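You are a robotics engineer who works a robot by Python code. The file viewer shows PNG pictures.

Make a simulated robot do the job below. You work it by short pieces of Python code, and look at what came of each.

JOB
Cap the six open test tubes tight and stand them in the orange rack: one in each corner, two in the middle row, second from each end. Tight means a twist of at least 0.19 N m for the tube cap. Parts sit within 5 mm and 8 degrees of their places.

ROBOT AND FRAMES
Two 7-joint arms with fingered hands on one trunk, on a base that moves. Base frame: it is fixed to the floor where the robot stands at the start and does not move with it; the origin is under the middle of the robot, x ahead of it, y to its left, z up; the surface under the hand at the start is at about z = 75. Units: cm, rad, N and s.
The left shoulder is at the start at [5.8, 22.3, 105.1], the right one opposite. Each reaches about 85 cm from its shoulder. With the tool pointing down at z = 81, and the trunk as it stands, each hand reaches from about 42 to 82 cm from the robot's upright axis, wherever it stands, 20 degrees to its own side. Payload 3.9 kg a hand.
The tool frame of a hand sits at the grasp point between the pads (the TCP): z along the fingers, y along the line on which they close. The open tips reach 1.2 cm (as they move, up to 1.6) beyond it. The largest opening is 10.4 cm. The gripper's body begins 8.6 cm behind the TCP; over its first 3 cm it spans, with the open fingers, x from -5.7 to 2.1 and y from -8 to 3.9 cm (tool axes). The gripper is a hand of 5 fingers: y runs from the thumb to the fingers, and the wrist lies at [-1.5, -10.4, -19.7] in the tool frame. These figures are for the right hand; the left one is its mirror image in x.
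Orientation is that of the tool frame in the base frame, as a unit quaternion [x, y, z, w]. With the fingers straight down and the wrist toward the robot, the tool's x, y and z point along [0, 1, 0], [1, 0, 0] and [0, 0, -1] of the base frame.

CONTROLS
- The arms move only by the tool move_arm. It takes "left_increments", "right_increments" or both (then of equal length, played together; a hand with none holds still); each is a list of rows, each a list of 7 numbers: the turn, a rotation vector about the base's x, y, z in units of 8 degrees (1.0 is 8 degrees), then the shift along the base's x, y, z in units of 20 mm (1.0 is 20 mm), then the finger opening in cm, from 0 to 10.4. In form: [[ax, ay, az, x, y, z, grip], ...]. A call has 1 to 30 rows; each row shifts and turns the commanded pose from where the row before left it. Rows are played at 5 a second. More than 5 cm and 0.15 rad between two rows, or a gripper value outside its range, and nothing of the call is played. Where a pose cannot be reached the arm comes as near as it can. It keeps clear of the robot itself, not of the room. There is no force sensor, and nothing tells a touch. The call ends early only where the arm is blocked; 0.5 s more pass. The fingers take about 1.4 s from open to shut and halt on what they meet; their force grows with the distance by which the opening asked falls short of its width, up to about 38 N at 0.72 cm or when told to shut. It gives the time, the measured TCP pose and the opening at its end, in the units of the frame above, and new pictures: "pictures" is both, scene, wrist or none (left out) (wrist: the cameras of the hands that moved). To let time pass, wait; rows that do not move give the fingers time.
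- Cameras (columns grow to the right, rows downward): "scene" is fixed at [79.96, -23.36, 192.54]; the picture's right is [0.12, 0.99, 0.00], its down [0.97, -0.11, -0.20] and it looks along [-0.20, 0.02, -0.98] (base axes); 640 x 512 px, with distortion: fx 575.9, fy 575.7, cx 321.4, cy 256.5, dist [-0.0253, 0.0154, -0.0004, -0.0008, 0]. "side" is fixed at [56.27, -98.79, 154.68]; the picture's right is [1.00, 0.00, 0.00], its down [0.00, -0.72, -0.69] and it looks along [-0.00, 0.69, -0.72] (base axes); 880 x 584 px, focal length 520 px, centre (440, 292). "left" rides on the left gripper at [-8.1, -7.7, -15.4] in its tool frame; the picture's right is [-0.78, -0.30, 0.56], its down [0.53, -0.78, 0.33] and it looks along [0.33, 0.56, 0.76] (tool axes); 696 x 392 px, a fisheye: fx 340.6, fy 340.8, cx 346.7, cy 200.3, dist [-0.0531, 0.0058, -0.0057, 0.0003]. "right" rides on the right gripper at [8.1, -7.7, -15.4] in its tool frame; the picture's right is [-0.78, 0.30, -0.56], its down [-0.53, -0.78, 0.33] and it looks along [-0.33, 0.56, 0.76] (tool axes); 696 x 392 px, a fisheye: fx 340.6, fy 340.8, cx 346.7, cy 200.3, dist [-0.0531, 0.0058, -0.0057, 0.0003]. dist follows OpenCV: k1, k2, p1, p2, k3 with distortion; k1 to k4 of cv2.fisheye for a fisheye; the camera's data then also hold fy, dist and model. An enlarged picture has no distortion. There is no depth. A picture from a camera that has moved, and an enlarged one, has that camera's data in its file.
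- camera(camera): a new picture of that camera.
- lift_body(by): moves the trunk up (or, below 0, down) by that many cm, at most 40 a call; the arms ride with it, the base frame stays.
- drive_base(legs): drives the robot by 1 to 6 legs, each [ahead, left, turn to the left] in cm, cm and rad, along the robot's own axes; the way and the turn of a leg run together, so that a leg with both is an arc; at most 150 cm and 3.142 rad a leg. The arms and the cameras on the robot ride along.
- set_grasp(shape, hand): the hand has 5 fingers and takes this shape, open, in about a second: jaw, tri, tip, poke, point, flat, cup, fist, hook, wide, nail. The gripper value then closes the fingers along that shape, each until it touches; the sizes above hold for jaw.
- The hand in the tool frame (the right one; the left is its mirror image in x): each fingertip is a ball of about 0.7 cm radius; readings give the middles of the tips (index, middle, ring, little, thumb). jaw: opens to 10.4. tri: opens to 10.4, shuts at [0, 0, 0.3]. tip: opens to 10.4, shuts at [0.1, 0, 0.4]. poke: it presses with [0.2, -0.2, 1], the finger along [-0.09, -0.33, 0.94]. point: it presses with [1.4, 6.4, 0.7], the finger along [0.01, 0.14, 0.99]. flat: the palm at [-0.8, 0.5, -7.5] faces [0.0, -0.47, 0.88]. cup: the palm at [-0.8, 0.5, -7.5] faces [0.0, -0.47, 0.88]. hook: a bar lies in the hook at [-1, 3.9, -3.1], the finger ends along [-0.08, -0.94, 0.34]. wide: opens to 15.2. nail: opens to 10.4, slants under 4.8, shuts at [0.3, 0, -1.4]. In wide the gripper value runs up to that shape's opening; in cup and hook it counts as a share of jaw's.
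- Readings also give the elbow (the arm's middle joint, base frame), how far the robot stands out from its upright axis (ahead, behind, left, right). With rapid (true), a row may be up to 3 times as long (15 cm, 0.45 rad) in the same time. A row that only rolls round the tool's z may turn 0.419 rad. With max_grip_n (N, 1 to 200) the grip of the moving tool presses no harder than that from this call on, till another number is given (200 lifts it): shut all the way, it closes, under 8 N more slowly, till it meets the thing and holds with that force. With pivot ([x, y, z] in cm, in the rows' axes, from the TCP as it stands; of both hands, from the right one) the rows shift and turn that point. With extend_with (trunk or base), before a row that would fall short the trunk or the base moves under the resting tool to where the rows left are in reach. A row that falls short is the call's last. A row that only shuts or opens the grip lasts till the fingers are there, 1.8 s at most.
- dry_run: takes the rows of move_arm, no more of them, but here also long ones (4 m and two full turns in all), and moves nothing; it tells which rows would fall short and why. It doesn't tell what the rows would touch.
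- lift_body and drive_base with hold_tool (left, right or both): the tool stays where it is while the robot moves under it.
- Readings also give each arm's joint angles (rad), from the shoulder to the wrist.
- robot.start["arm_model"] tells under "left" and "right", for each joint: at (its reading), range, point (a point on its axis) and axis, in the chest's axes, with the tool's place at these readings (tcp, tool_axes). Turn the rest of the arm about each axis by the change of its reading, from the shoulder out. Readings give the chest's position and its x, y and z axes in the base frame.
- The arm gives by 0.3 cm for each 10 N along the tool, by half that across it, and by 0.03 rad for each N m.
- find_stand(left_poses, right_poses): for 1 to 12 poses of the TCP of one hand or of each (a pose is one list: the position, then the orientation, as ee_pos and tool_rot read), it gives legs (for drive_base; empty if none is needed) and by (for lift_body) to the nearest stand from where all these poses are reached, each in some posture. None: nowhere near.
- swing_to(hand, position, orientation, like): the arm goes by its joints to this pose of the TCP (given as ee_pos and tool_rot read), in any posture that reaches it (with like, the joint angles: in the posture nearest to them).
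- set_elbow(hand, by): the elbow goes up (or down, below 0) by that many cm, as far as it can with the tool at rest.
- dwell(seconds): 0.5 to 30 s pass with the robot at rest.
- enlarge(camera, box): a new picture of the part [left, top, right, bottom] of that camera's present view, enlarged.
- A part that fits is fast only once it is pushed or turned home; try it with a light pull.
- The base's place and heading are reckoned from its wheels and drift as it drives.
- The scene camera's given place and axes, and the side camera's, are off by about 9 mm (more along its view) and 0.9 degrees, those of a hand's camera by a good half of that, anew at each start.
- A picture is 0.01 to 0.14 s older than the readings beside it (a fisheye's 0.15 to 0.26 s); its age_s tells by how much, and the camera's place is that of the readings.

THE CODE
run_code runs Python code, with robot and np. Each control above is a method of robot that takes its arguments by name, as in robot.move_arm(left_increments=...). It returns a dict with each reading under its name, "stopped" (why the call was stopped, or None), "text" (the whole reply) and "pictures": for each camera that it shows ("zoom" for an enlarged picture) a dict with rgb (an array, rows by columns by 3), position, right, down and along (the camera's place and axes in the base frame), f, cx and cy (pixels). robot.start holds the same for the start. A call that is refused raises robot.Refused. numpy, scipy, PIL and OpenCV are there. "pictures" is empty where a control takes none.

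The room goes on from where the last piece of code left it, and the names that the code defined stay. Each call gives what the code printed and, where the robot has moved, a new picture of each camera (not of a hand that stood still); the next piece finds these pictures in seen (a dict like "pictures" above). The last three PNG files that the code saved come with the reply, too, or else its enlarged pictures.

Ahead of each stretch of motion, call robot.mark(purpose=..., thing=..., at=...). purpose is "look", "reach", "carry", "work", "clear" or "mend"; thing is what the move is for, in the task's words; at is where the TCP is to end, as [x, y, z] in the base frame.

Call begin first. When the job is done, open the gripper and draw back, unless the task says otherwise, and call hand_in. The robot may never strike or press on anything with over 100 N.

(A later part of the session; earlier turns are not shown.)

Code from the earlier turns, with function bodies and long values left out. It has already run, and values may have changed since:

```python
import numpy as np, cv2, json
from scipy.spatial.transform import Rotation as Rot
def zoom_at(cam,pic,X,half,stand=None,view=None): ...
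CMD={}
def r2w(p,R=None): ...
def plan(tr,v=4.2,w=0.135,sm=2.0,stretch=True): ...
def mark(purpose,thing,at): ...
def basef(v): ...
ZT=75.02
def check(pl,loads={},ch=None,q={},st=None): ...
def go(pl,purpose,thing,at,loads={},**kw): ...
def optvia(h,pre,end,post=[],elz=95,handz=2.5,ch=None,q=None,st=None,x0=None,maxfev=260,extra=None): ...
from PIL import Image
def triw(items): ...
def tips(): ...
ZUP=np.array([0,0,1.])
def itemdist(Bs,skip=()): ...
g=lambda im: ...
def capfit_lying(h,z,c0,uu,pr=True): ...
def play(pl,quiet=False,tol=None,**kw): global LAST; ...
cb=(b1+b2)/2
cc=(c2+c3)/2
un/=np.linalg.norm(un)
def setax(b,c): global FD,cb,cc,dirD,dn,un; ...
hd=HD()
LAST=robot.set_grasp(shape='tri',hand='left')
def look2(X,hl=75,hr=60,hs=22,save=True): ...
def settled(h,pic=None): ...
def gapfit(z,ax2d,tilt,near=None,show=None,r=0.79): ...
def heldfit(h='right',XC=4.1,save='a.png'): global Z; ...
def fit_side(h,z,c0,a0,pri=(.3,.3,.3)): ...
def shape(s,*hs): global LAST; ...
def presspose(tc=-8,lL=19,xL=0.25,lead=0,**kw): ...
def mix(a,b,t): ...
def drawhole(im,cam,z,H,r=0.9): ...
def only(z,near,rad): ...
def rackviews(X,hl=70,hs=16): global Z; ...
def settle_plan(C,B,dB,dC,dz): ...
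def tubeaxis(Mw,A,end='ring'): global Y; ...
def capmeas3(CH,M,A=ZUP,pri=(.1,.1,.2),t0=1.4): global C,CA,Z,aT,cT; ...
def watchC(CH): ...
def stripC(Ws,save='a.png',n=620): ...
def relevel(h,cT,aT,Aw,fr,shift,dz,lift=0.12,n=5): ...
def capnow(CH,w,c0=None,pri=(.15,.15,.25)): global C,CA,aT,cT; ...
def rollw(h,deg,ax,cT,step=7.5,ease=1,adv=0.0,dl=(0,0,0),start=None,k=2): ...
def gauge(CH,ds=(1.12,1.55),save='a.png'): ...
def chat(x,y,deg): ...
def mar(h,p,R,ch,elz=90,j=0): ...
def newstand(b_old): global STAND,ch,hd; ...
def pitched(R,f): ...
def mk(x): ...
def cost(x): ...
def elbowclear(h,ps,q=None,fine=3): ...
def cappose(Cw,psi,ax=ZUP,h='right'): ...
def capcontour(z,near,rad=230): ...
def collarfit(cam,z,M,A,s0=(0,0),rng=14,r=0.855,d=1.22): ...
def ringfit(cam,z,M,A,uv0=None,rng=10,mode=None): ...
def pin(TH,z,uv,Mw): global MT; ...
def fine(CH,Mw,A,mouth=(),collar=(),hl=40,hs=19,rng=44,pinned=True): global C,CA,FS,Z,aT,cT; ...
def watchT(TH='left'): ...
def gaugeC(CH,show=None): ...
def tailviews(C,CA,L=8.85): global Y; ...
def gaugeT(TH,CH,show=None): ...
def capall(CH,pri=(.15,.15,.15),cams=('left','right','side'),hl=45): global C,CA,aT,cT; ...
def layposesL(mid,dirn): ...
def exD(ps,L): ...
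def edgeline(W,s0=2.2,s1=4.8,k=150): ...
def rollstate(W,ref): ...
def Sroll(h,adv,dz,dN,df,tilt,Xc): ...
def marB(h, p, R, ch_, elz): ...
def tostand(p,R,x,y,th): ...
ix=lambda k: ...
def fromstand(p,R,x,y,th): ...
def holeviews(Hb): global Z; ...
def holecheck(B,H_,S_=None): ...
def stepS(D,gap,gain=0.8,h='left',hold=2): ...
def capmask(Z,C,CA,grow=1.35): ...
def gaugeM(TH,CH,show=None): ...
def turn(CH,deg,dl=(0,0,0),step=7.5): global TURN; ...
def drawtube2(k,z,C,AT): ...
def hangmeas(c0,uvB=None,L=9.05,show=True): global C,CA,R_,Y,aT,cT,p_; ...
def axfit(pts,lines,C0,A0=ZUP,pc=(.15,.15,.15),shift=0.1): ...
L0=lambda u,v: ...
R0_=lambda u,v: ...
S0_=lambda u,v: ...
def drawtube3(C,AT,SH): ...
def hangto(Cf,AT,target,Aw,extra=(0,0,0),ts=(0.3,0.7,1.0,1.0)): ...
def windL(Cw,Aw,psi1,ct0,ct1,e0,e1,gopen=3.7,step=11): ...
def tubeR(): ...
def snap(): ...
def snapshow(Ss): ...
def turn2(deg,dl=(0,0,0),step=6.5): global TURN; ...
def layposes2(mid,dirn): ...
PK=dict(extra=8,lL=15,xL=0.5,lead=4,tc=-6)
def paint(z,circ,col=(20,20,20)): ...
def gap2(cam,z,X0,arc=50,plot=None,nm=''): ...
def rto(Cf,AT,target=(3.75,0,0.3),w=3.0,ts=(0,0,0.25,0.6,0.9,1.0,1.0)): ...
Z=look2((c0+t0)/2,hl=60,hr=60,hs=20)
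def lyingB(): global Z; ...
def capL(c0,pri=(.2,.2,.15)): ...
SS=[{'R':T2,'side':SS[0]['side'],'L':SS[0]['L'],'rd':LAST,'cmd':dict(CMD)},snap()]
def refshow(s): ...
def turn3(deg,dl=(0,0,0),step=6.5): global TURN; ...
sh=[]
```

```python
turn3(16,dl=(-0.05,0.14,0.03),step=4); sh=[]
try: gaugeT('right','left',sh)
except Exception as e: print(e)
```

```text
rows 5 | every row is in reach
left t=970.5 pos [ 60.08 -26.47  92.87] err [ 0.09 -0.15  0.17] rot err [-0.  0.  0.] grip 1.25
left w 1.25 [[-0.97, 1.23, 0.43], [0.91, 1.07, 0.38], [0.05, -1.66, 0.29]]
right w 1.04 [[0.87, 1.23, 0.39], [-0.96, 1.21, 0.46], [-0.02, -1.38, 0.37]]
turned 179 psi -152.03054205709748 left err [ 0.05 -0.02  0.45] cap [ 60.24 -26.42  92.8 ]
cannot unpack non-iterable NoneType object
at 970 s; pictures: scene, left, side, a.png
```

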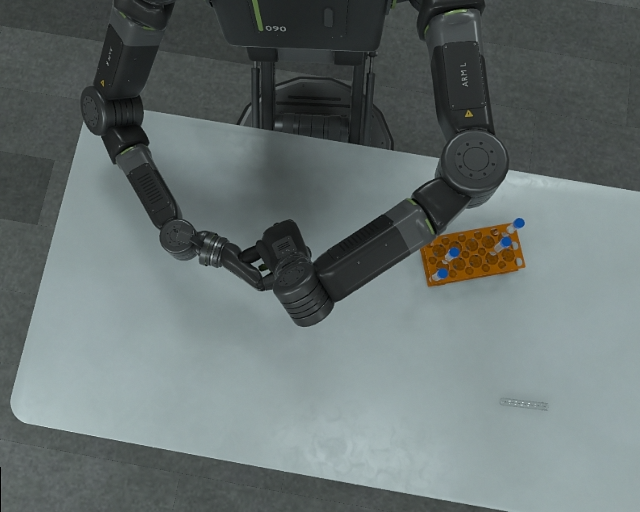

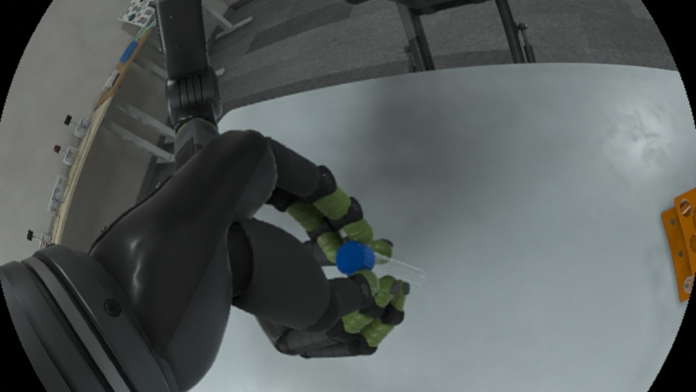

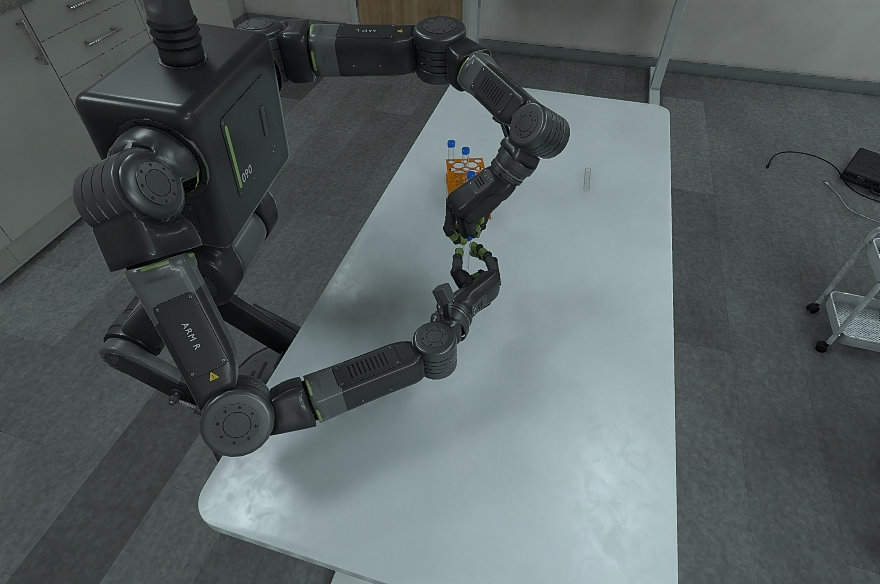

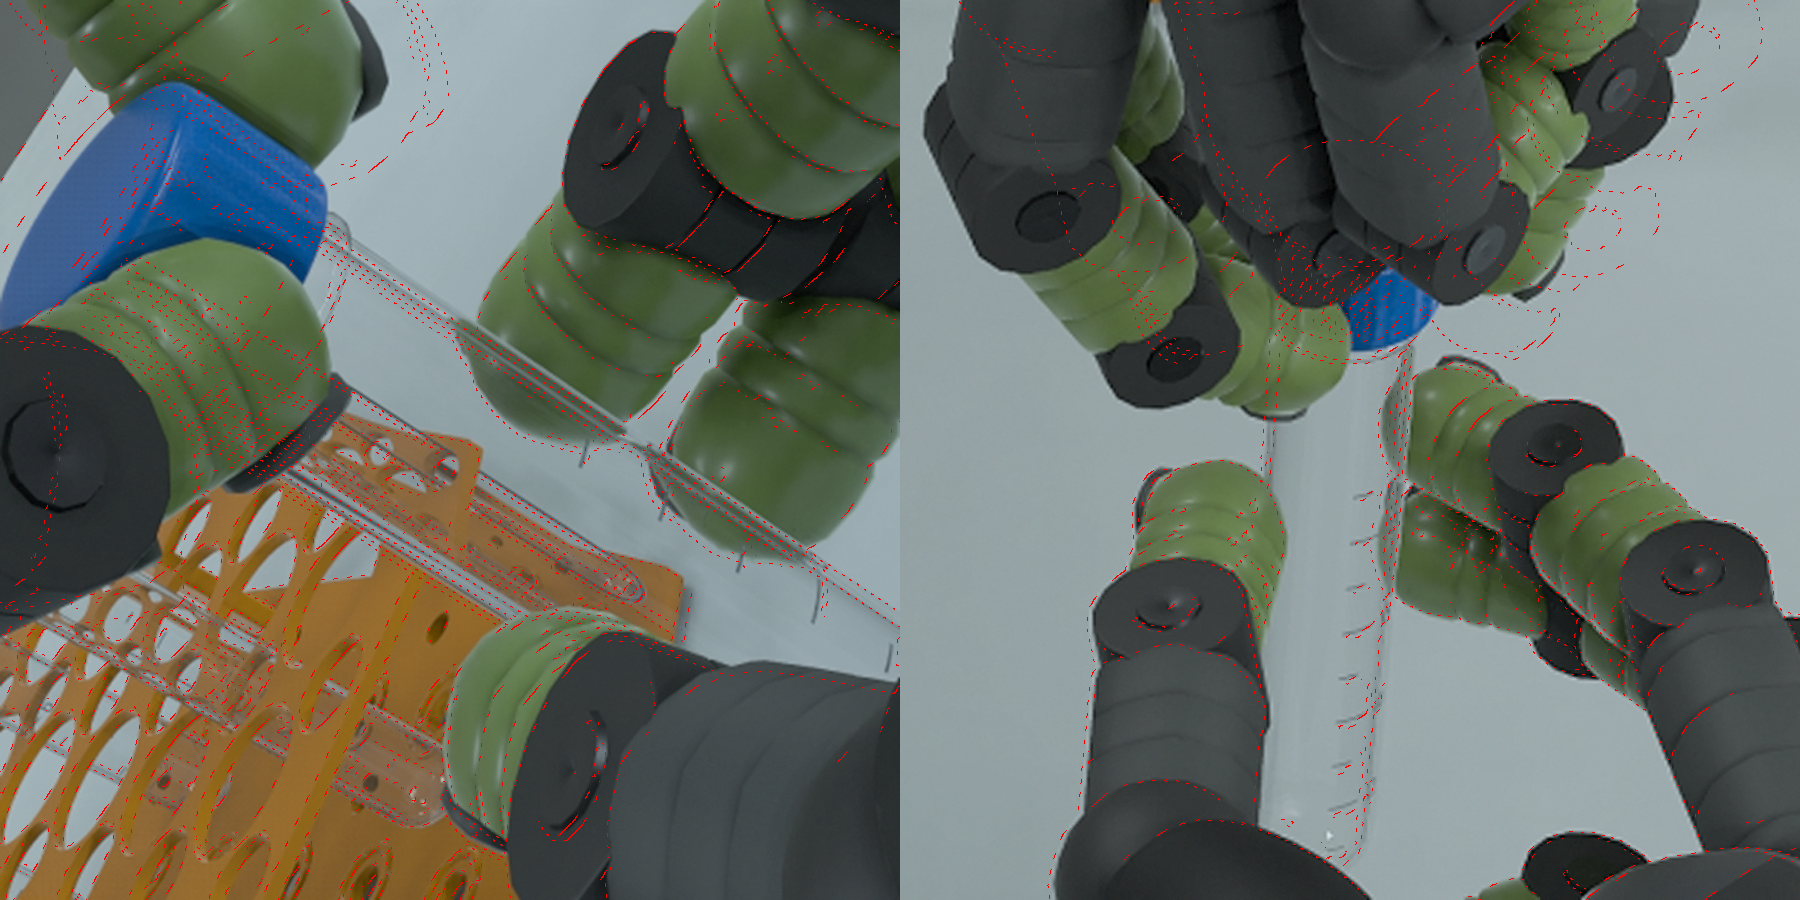

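```python
REF=SS[-1]; turn3(9,dl=(-0.02,0.04,0.0),step=3); sh=[]
try: gaugeT('right','left',sh)
except Exception as e: print(e)
```

```text
rows 4 | every row is in reach
left t=971.5 pos [ 60.1  -26.24  92.91] err [0.13 0.04 0.21] rot err [-0. -0. -0.] grip 1.25
left w 1.25 [[-0.97, 1.23, 0.43], [0.91, 1.07, 0.38], [0.05, -1.66, 0.29]]
right w 1.04 [[0.87, 1.23, 0.39], [-0.96, 1.21, 0.46], [-0.02, -1.38, 0.37]]
turned 188 psi -161.02077288778054 left err [0.1  0.1  0.26] cap [ 60.27 -26.26  92.61]
collar line 0.840 below cap centre; tilt 16 cost 14 score 207
at 971 s; pictures: scene, left, side, a.png
```

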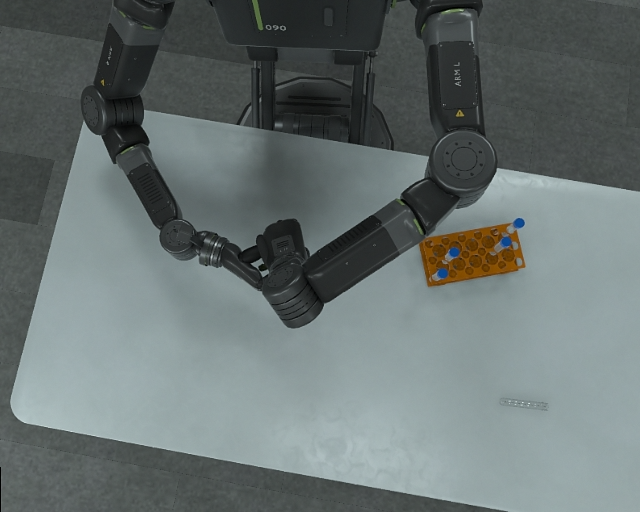

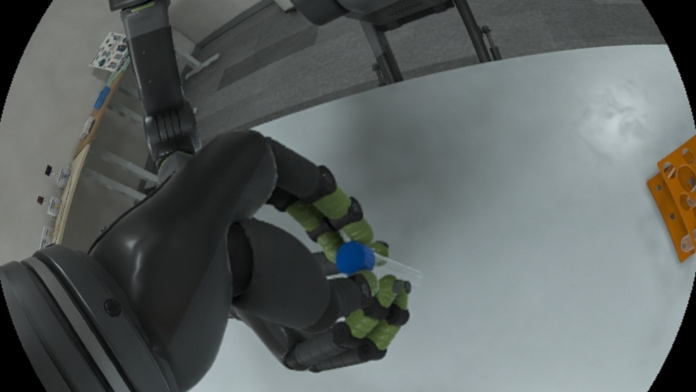

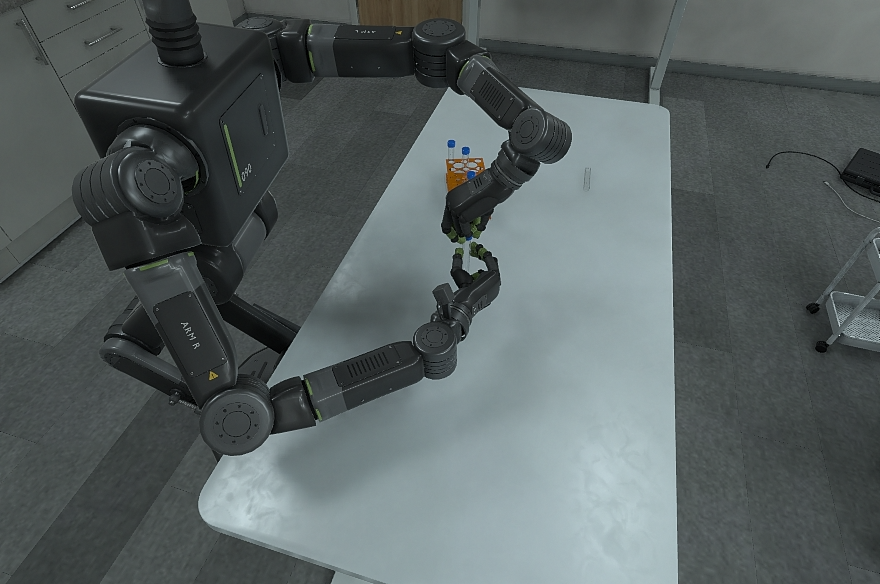

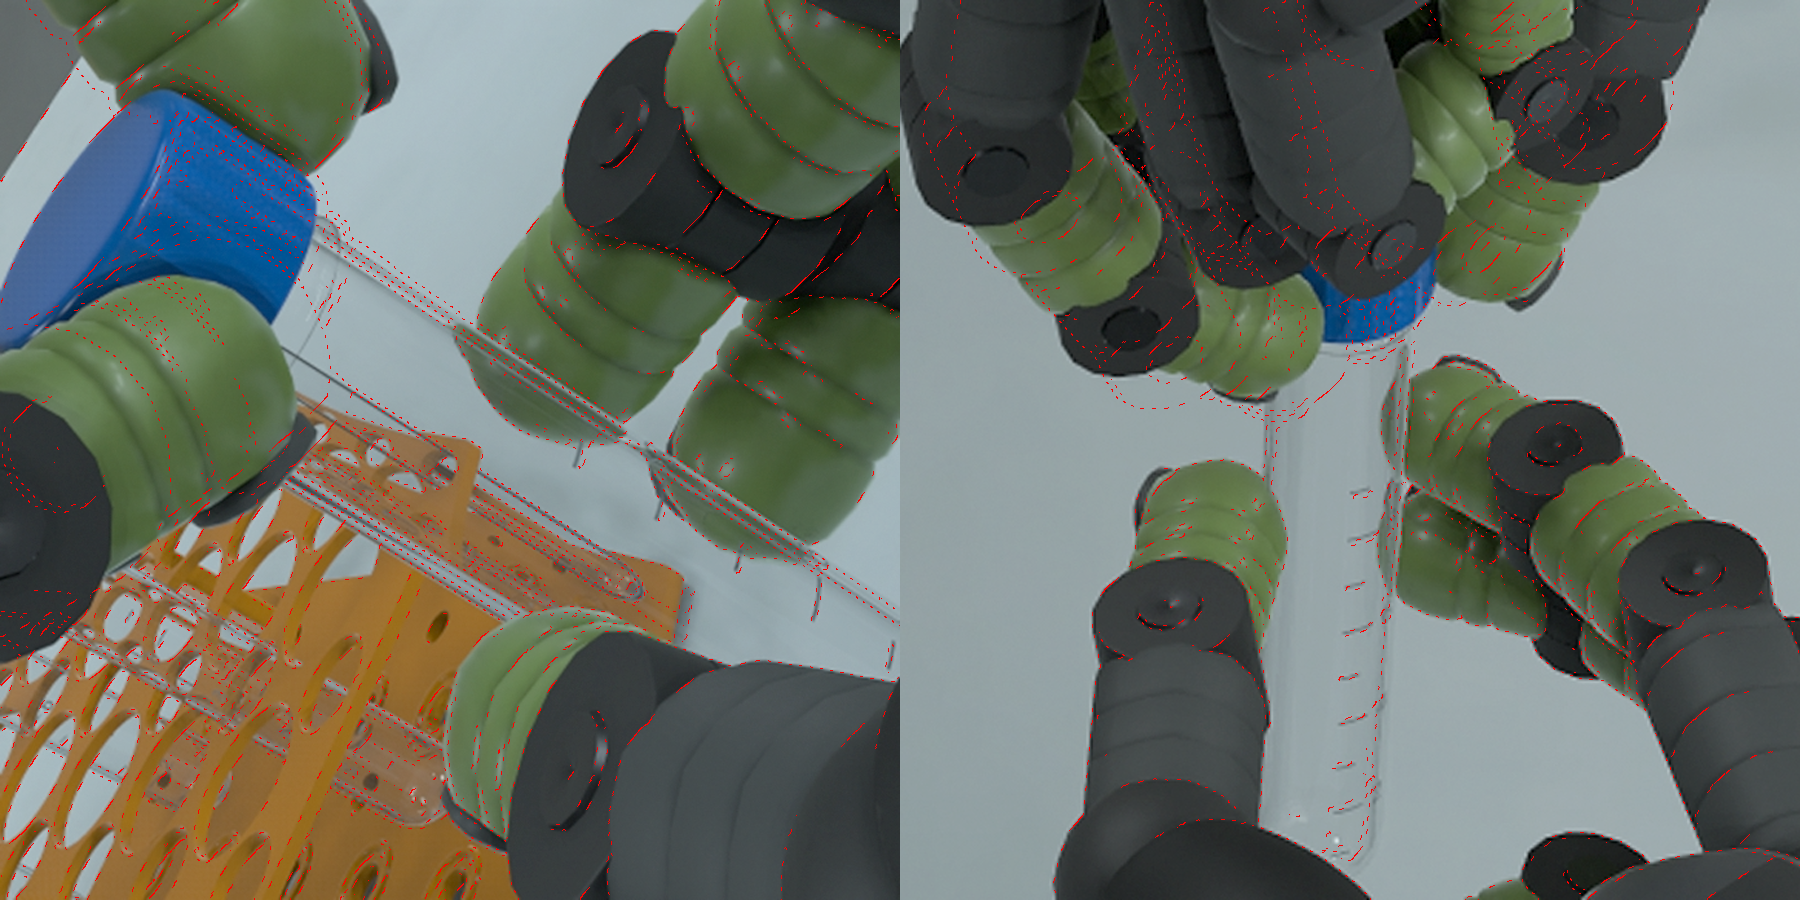

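```python
print(LAST['left_joint angles']); REF=SS[-1]; turn3(7,dl=(0.0,-0.04,0.0),step=2.5); sh=[]
try: gaugeT('right','left',sh)
except Exception as e: print(e)
```

```text
[1.663, 0.145, -1.655, 1.089, 2.227, -1.737, -1.819]
rows 4 | every row is in reach
left t=972.5 pos [ 60.12 -26.29  92.93] err [0.15 0.04 0.24] rot err [-0. -0.  0.] grip 1.25
left w 1.25 [[-0.97, 1.23, 0.43], [0.91, 1.07, 0.38], [0.05, -1.66, 0.29]]
right w 1.04 [[0.87, 1.23, 0.39], [-0.96, 1.21, 0.46], [0.14, -1.39, 0.29]]
turned 195 psi -168.01248368160915 left err [0.11 0.05 0.45] cap [ 60.28 -26.35  92.79]
collar line 0.840 below cap centre; tilt 17 cost 12 score 263
at 972 s; pictures: scene, left, side, a.png
```

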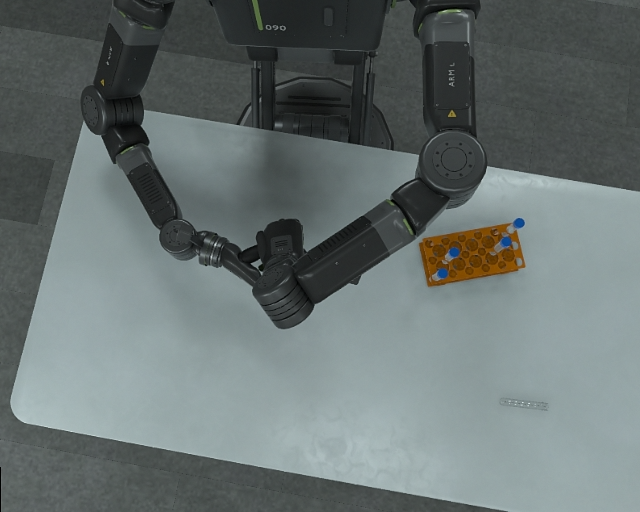

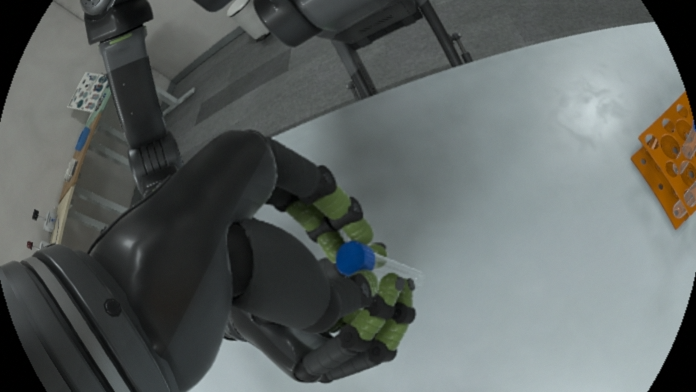

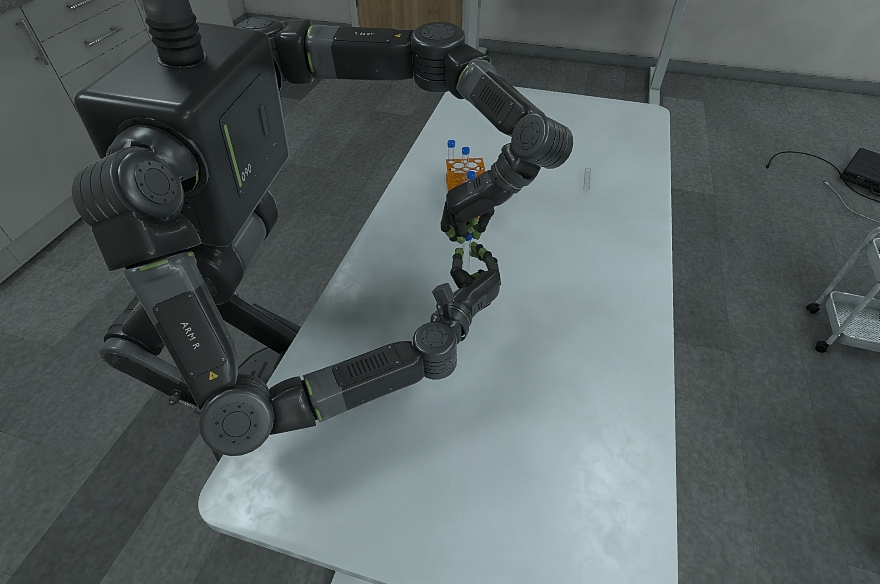

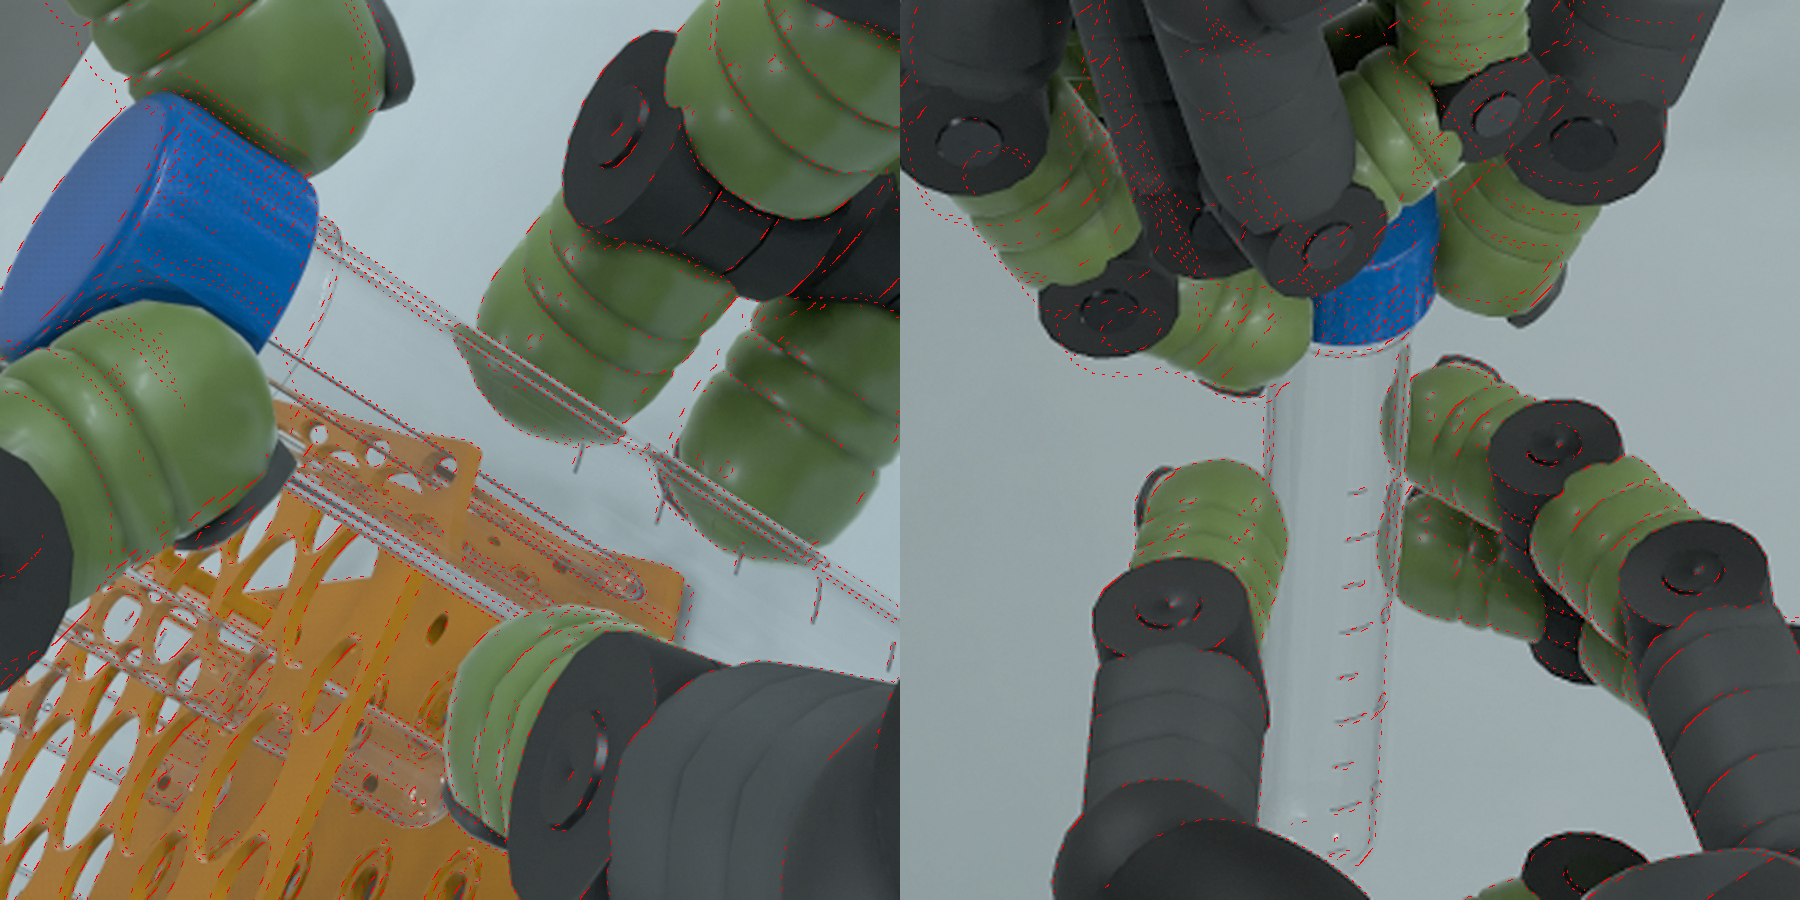

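```python
p,R=CMD['left']; pl=plan({'left':[(p,R,3.7,2),(p+ZUP*3.2,R,3.7,2.5)]},sm=1.2)
go(pl,'clear','tube cap',p+ZUP*3.2); tips()
p,R,C0=heldfit(XC=3.8); Z['left']=zoom_at('left',robot.camera(camera='left')['pictures']['left'],C0-ZUP*2.5,60)
Image.fromarray(np.hstack([cv2.resize(g(Z['left']['rgb']),(584,584)),cv2.resize(g(Z['right']['rgb']),(584,584)),g(Z['side']['rgb'])[:,148:732]])).save('a.png')
sh=[]; gapfit(Z['right'],np.array([.87,.49]),15,show=sh,r=0.855); gapfit(Z['side'],np.array([0,1.]),47,show=sh,r=0.855); Image.fromarray(np.hstack(sh)).save('b.png')
cH,aH=fit_side('right',Z['right'],(3.8,-0.15,0.2),(1,0,0))
```

```text
rows 7 | every row is in reach
left t=975.2 pos [ 60.07 -26.17  96.09] err [0.1  0.16 0.2 ] rot err [ 0. -0. -0.] grip 3.49
left w 3.49 [[-0.87, 2.6, 0.31], [0.89, 2.48, 0.39], [0.03, -2.65, 0.29]]
right w 1.14 [[0.87, 1.23, 0.39], [-0.97, 1.28, 0.39], [-0.08, -1.35, 0.22]]
collar line 0.836 below cap centre; tilt 20 cost 7 score 252
collar line 0.840 below cap centre; tilt 48 cost 3 score 391
cap in right [ 3.72 -0.29  0.01] axis [ 1.   -0.04 -0.08] cost 4.4
at 975 s; pictures: scene, left, side, a.png, b.png
```

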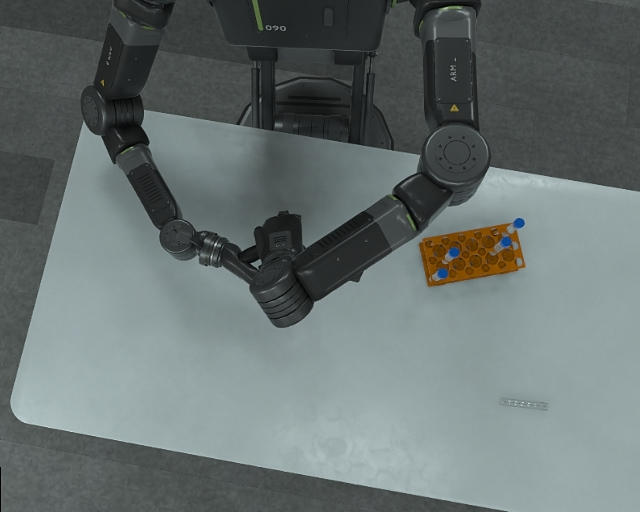

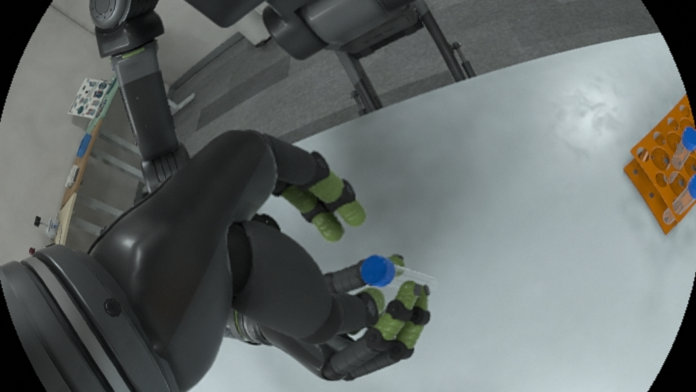

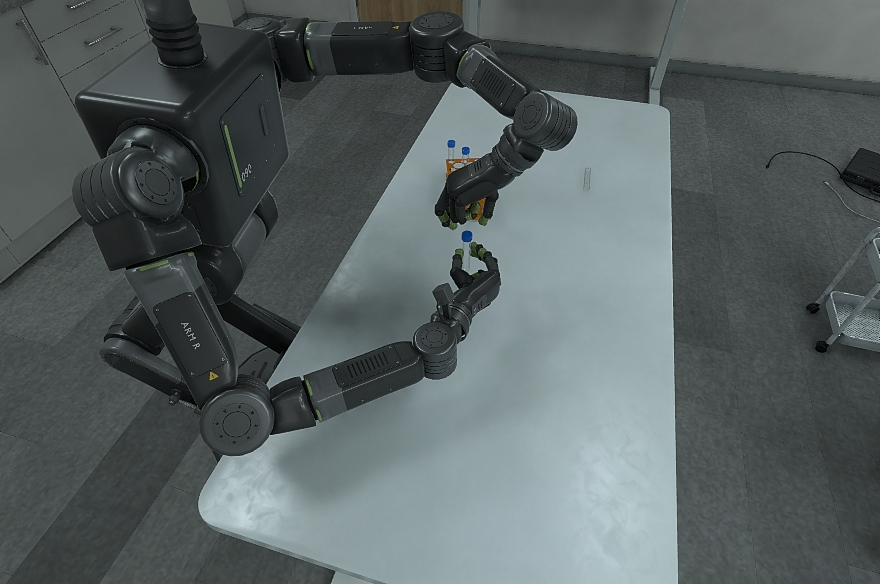

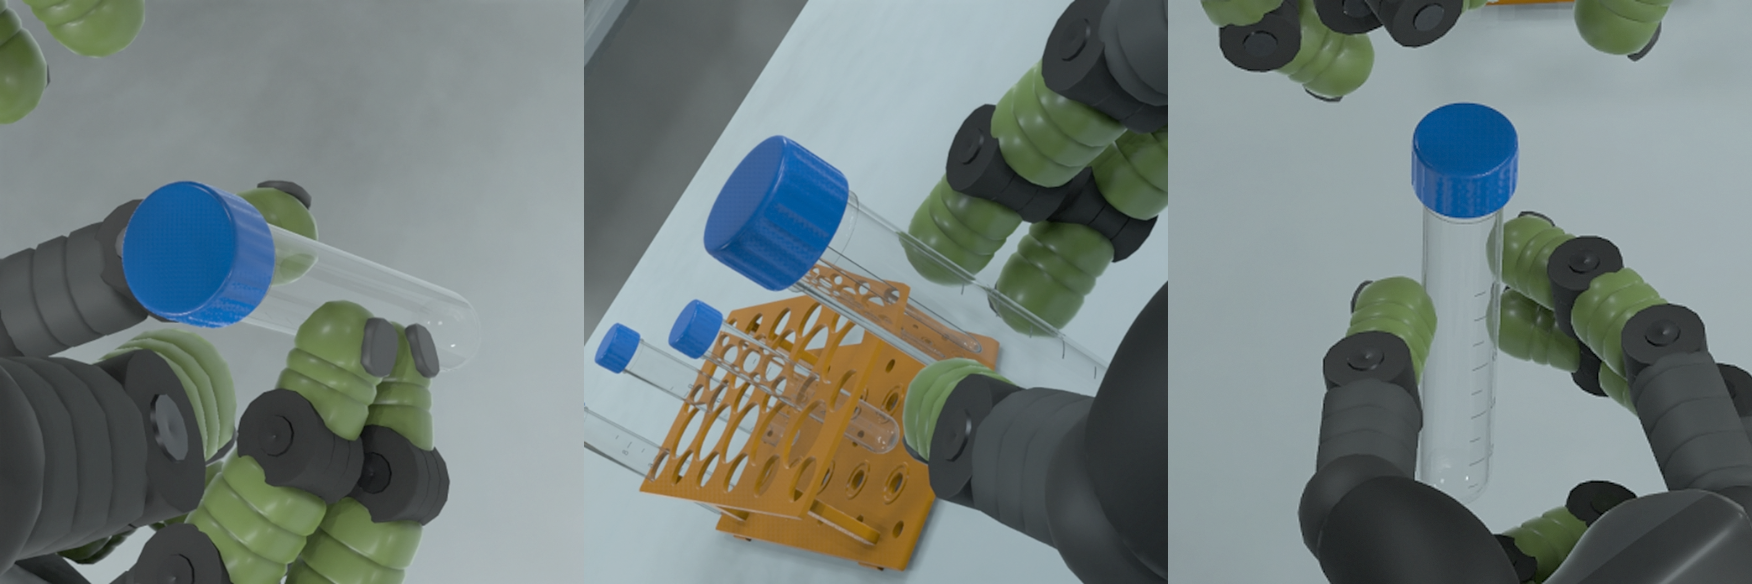

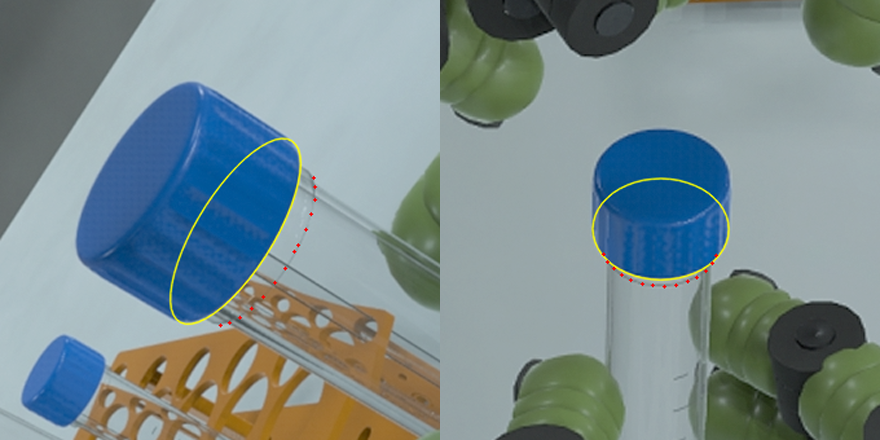

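```python
B=triw([('left',Z['left'],(445*696/584,333*696/584)),('side',Z['side'],(1455-1168+148,470))]); p,R=settled('right'); tH=R.T@(B-p); print('tail in right',tH,(cH-tH)/np.linalg.norm(cH-tH),np.linalg.norm(cH-tH))
aH=(cH-tH)/np.linalg.norm(cH-tH)*0.6+aH*0.4; aH/=np.linalg.norm(aH); cH=cH+[0.02,0.02,0.04]; XC=3.76; TG=cH-aH*XC; LOADR={'right':(tuple(cH+aH*0.2),tuple(cH-aH*9))}; print(aH,TG)
mid=basef([36.5,-7,76]); pD,RD_=layposes2(mid,hd+125); KP=presspose(**PK); pr_,Rr_=CMD['right']; pl_,Rl_=CMD['left']
wr=optvia('right',[(pr_,Rr_,0.0,1)],(pD+ZUP*3,RD_,0.0),post=[(pD+ZUP*0.6,RD_,0.0,2)],elz=90,maxfev=100)
wait=(KP['left'][0]+ZUP*7.5+un*8.5,KP['left'][1],3.7); wl=[(pl_+ZUP*1.5+un*7.5,Rl_,3.7,3),wait]
pl=plan({'right':wr,'left':wl},sm=2,stretch=False); Bs=check(pl,loads=LOADR); itemdist(Bs); print(len(pl['right']))
```

```text
tri [ 60.45 -25.68  83.67] resid [0.18, 0.18]
tail in right [-5.1   0.26  0.92] [ 0.99 -0.06 -0.1 ] 8.886062314856968
[ 0.99 -0.05 -0.09] [ 0.01 -0.06  0.4 ]
right via [ 0.07  0.04 -0.03 -0.11  0.15  0.01] cost 0.75
left: arm-table 14.9 hand-table 4.9 rack 8.9(row 16) joint margin 0.16(j6) maxdq 0.13 ikerr 0.000 end q [ 1.26  0.86 -1.76  1.97  2.37 -0.66 -1.13] elbow [ 47.  22. 105.]
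right: arm-table 6.5 hand-table 0.4 rack 24.0(row 0) joint margin 0.25(j4) maxdq 0.16 ikerr 0.000 end q [ 0.94  0.71 -1.48  2.23  0.36 -1.27  0.99] elbow [ 32. -65.  97.]
left-right clearance [1.8 1.9 2.8 4.9 6.5 6.8 6.6 6.5 6.5 6.3 6.  5.9 5.9 5.9 5.9 5.5 4.8 4.4 4.3]
left to loose parts 38.4 (row 13)
right to loose parts 47.7 (row 0)
19
at 975 s; pictures: none, as the robot has not moved
```

```python
r=go(pl,'carry','test tube',pD); tips(); p,R=settled('right'); print('real',p,Rot.from_matrix(R@CMD['right'][1].T).as_rotvec(),LAST['right_joint angles'])
Z=look2(p,hl=70,hr=72,hs=20); cH,aH=fit_side('right',Z['right'],cH,aH); p_,R_=settled('right'); print('gap',(p_+R_@cH)[2]-ZT-0.98,'tail gap',(p_+R_@(cH-aH*8.82))[2]-ZT-0.775)
```

```text
rows 18 | every row is in reach
right t=979.8 pos [ 50.03 -32.24  76.83] err [-0.24 -0.06 -0.09] rot err [0.01 0.   0.  ] grip 1.24
left t=979.8 pos [ 43.52 -20.65  82.23] err [0.07 0.03 0.21] rot err [-0. -0.  0.] grip 3.49
left w 3.49 [[-0.87, 2.6, 0.31], [0.89, 2.48, 0.39], [0.03, -2.65, 0.29]]
right w 1.24 [[0.86, 1.12, 0.36], [-0.95, 1.18, 0.42], [-0.01, -1.41, 0.31]]
real [ 50.44 -32.4   76.81] [0. 0. 0.] [0.93, 0.714, -1.471, 2.238, 0.358, -1.272, 0.986]
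cap in right [ 3.82 -0.34 -0.02] axis [ 1.   -0.04 -0.07] cost 6.9
gap 0.580084972726628 tail gap 0.7120532459622296
at 980 s; pictures: scene, right, left, side, a.png, b.png
```

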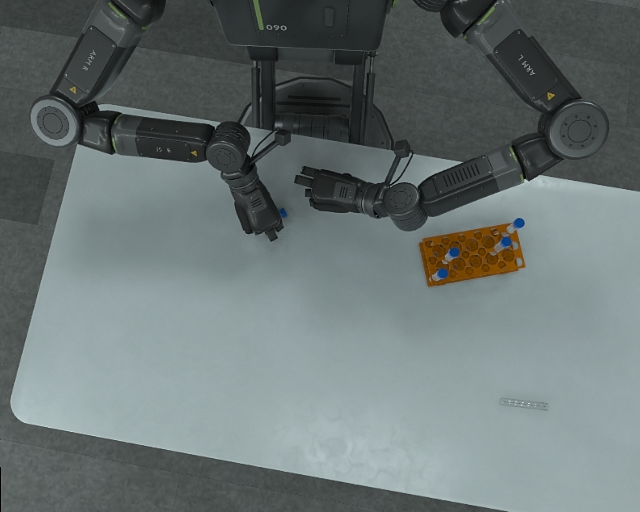

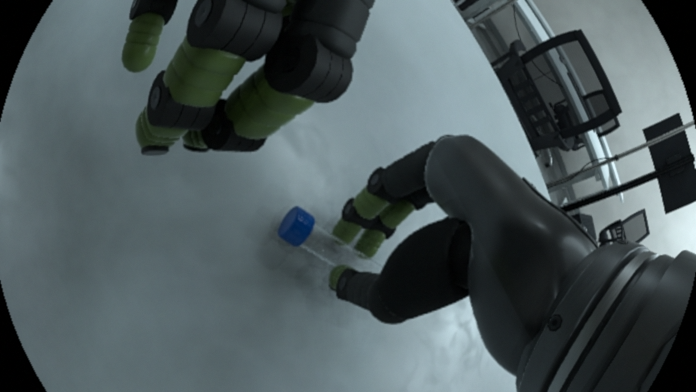

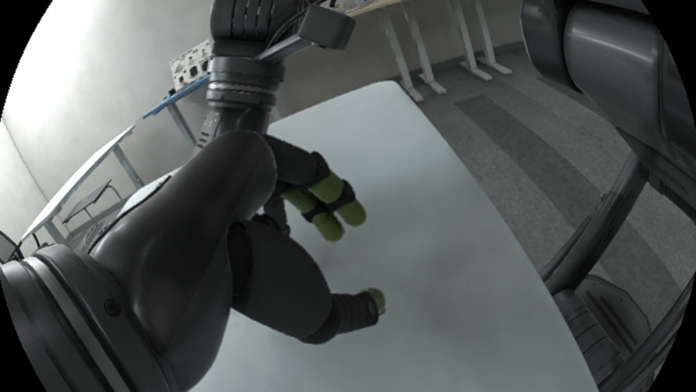

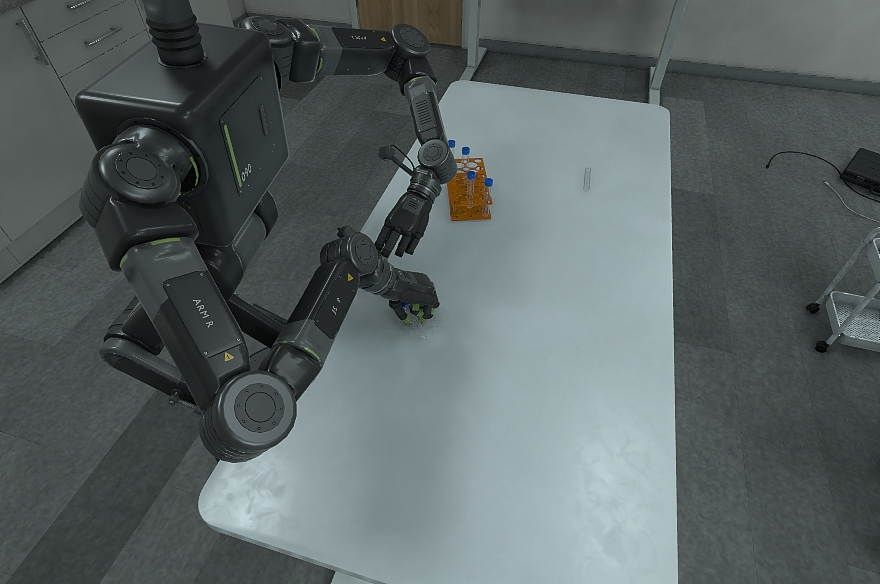

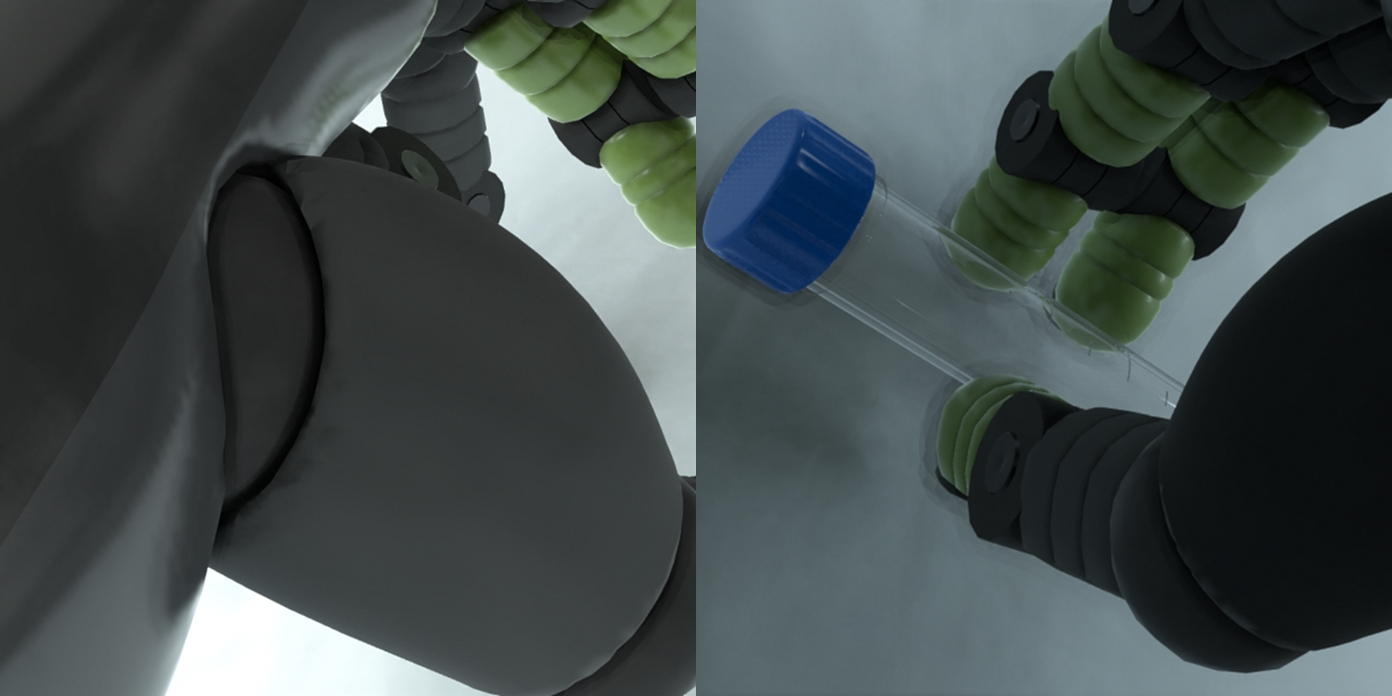

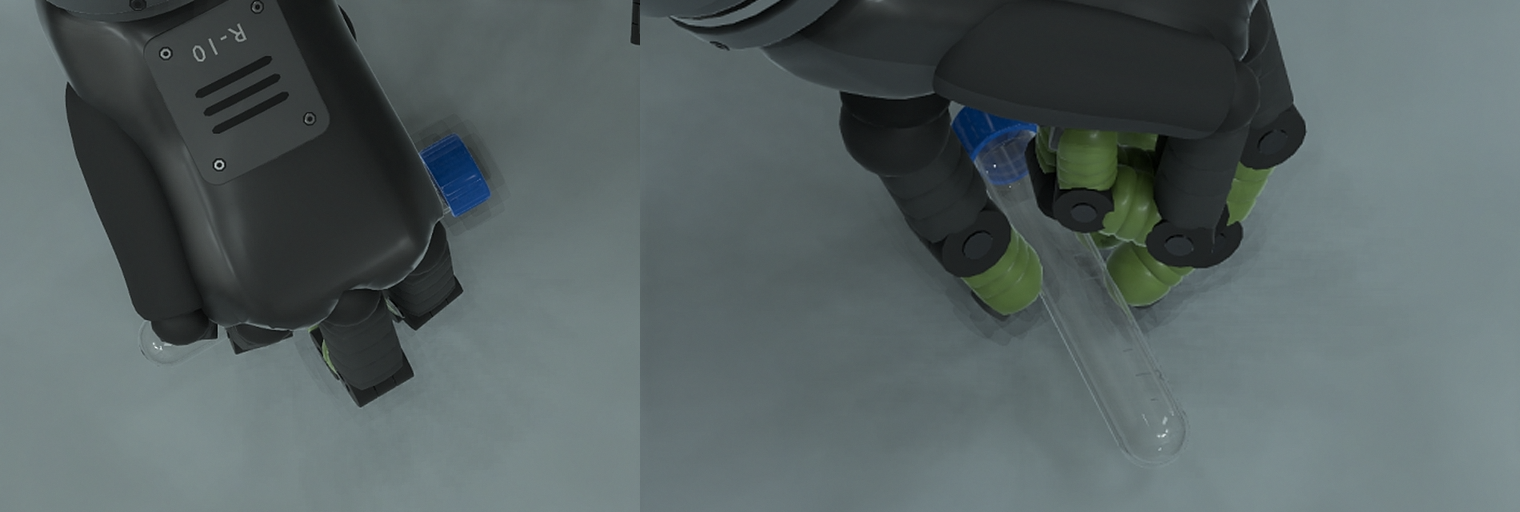

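```python
p_,R_=settled('right'); gapc=(p_+R_@cH)[2]-ZT-0.98; print('gap',gapc)
p,R=CMD['right']; q=p-ZUP*(gapc+0.04)
mark('carry','test tube',q); play({'right':[(p,R,0.0),(p-ZUP*0.35,R,0.0),(q,R,0.0),(q,R,0.0),(q,R,2.0),(q,R,3.0)]})
zr=zoom_at('right',robot.camera(camera='right')['pictures']['right'],r2w(q),80); c1,a1,im=capfit_lying('right',zr,cc,un); tips()
setax(c1-a1*8.8,c1); KP=presspose(**PK); hr=KP['right'][0]+ZUP*5.5
pl=plan({'right':[(q+ZUP*3.0,R,3.0,2.5),(hr,KP['right'][1],3.0)]},sm=1.5); Bs=check(pl); itemdist(Bs); Image.fromarray(g(zr['rgb'])).save('c.png')
assert np.linalg.norm(c1-(p_+R_@cH))<1.5
go(pl,'reach','test tube',hr); shape('fist','right','left'); print(LAST['right_joint angles'],LAST['left_joint angles'],LAST['time'])
Z=look2((cc+cb)/2,hl=70,hr=70,hs=20)
```

```text
gap 0.580084972726628
right t=982.2 pos [ 49.98 -32.08  76.23] err [-0.29  0.1  -0.07] rot err [0.01 0.   0.  ] grip 3.17
right cap [ 48.81 -28.85  75.99] dir 115.8 cost 21.6
left w 3.49 [[-0.87, 2.6, 0.31], [0.89, 2.48, 0.39], [0.03, -2.65, 0.29]]
right w 3.17 [[0.82, 2.53, 0.41], [-0.86, 2.12, 0.34], [-0.04, -2.29, 0.28]]
tail [ 52.64 -36.78] cap [ 48.81 -28.85] len 8.80 dir 115.8
right: arm-table 12.8 hand-table 0.1 rack 27.5(row 0) joint margin 0.25(j4) maxdq 0.31 ikerr 0.000 end q [ 1.15  0.55 -1.42  1.2   2.25 -1.67 -1.48] elbow [ 38. -62. 101.]
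left-right clearance [3.9 4.2 4.9 5.8 6.1 6.5 7.  7.5 7.7 7.8 8.  8.1 8.4 8.7 9.1 9.4 9.5 9.6]
left to loose parts 38.9 (row 0)
right to loose parts 54.6 (row 0)
rows 17 | every row is in reach
right t=986.1 pos [ 49.79 -37.92  79.46] err [-0.11  0.12 -0.15] rot err [0.   0.   0.01] grip 2.99
[1.14, 0.552, -1.41, 1.211, 2.238, -1.663, -1.47] [1.272, 0.867, -1.766, 1.972, 2.368, -0.658, -1.127] 989.3
at 989 s; pictures: scene, right, left, side, c.png, a.png, b.png
```

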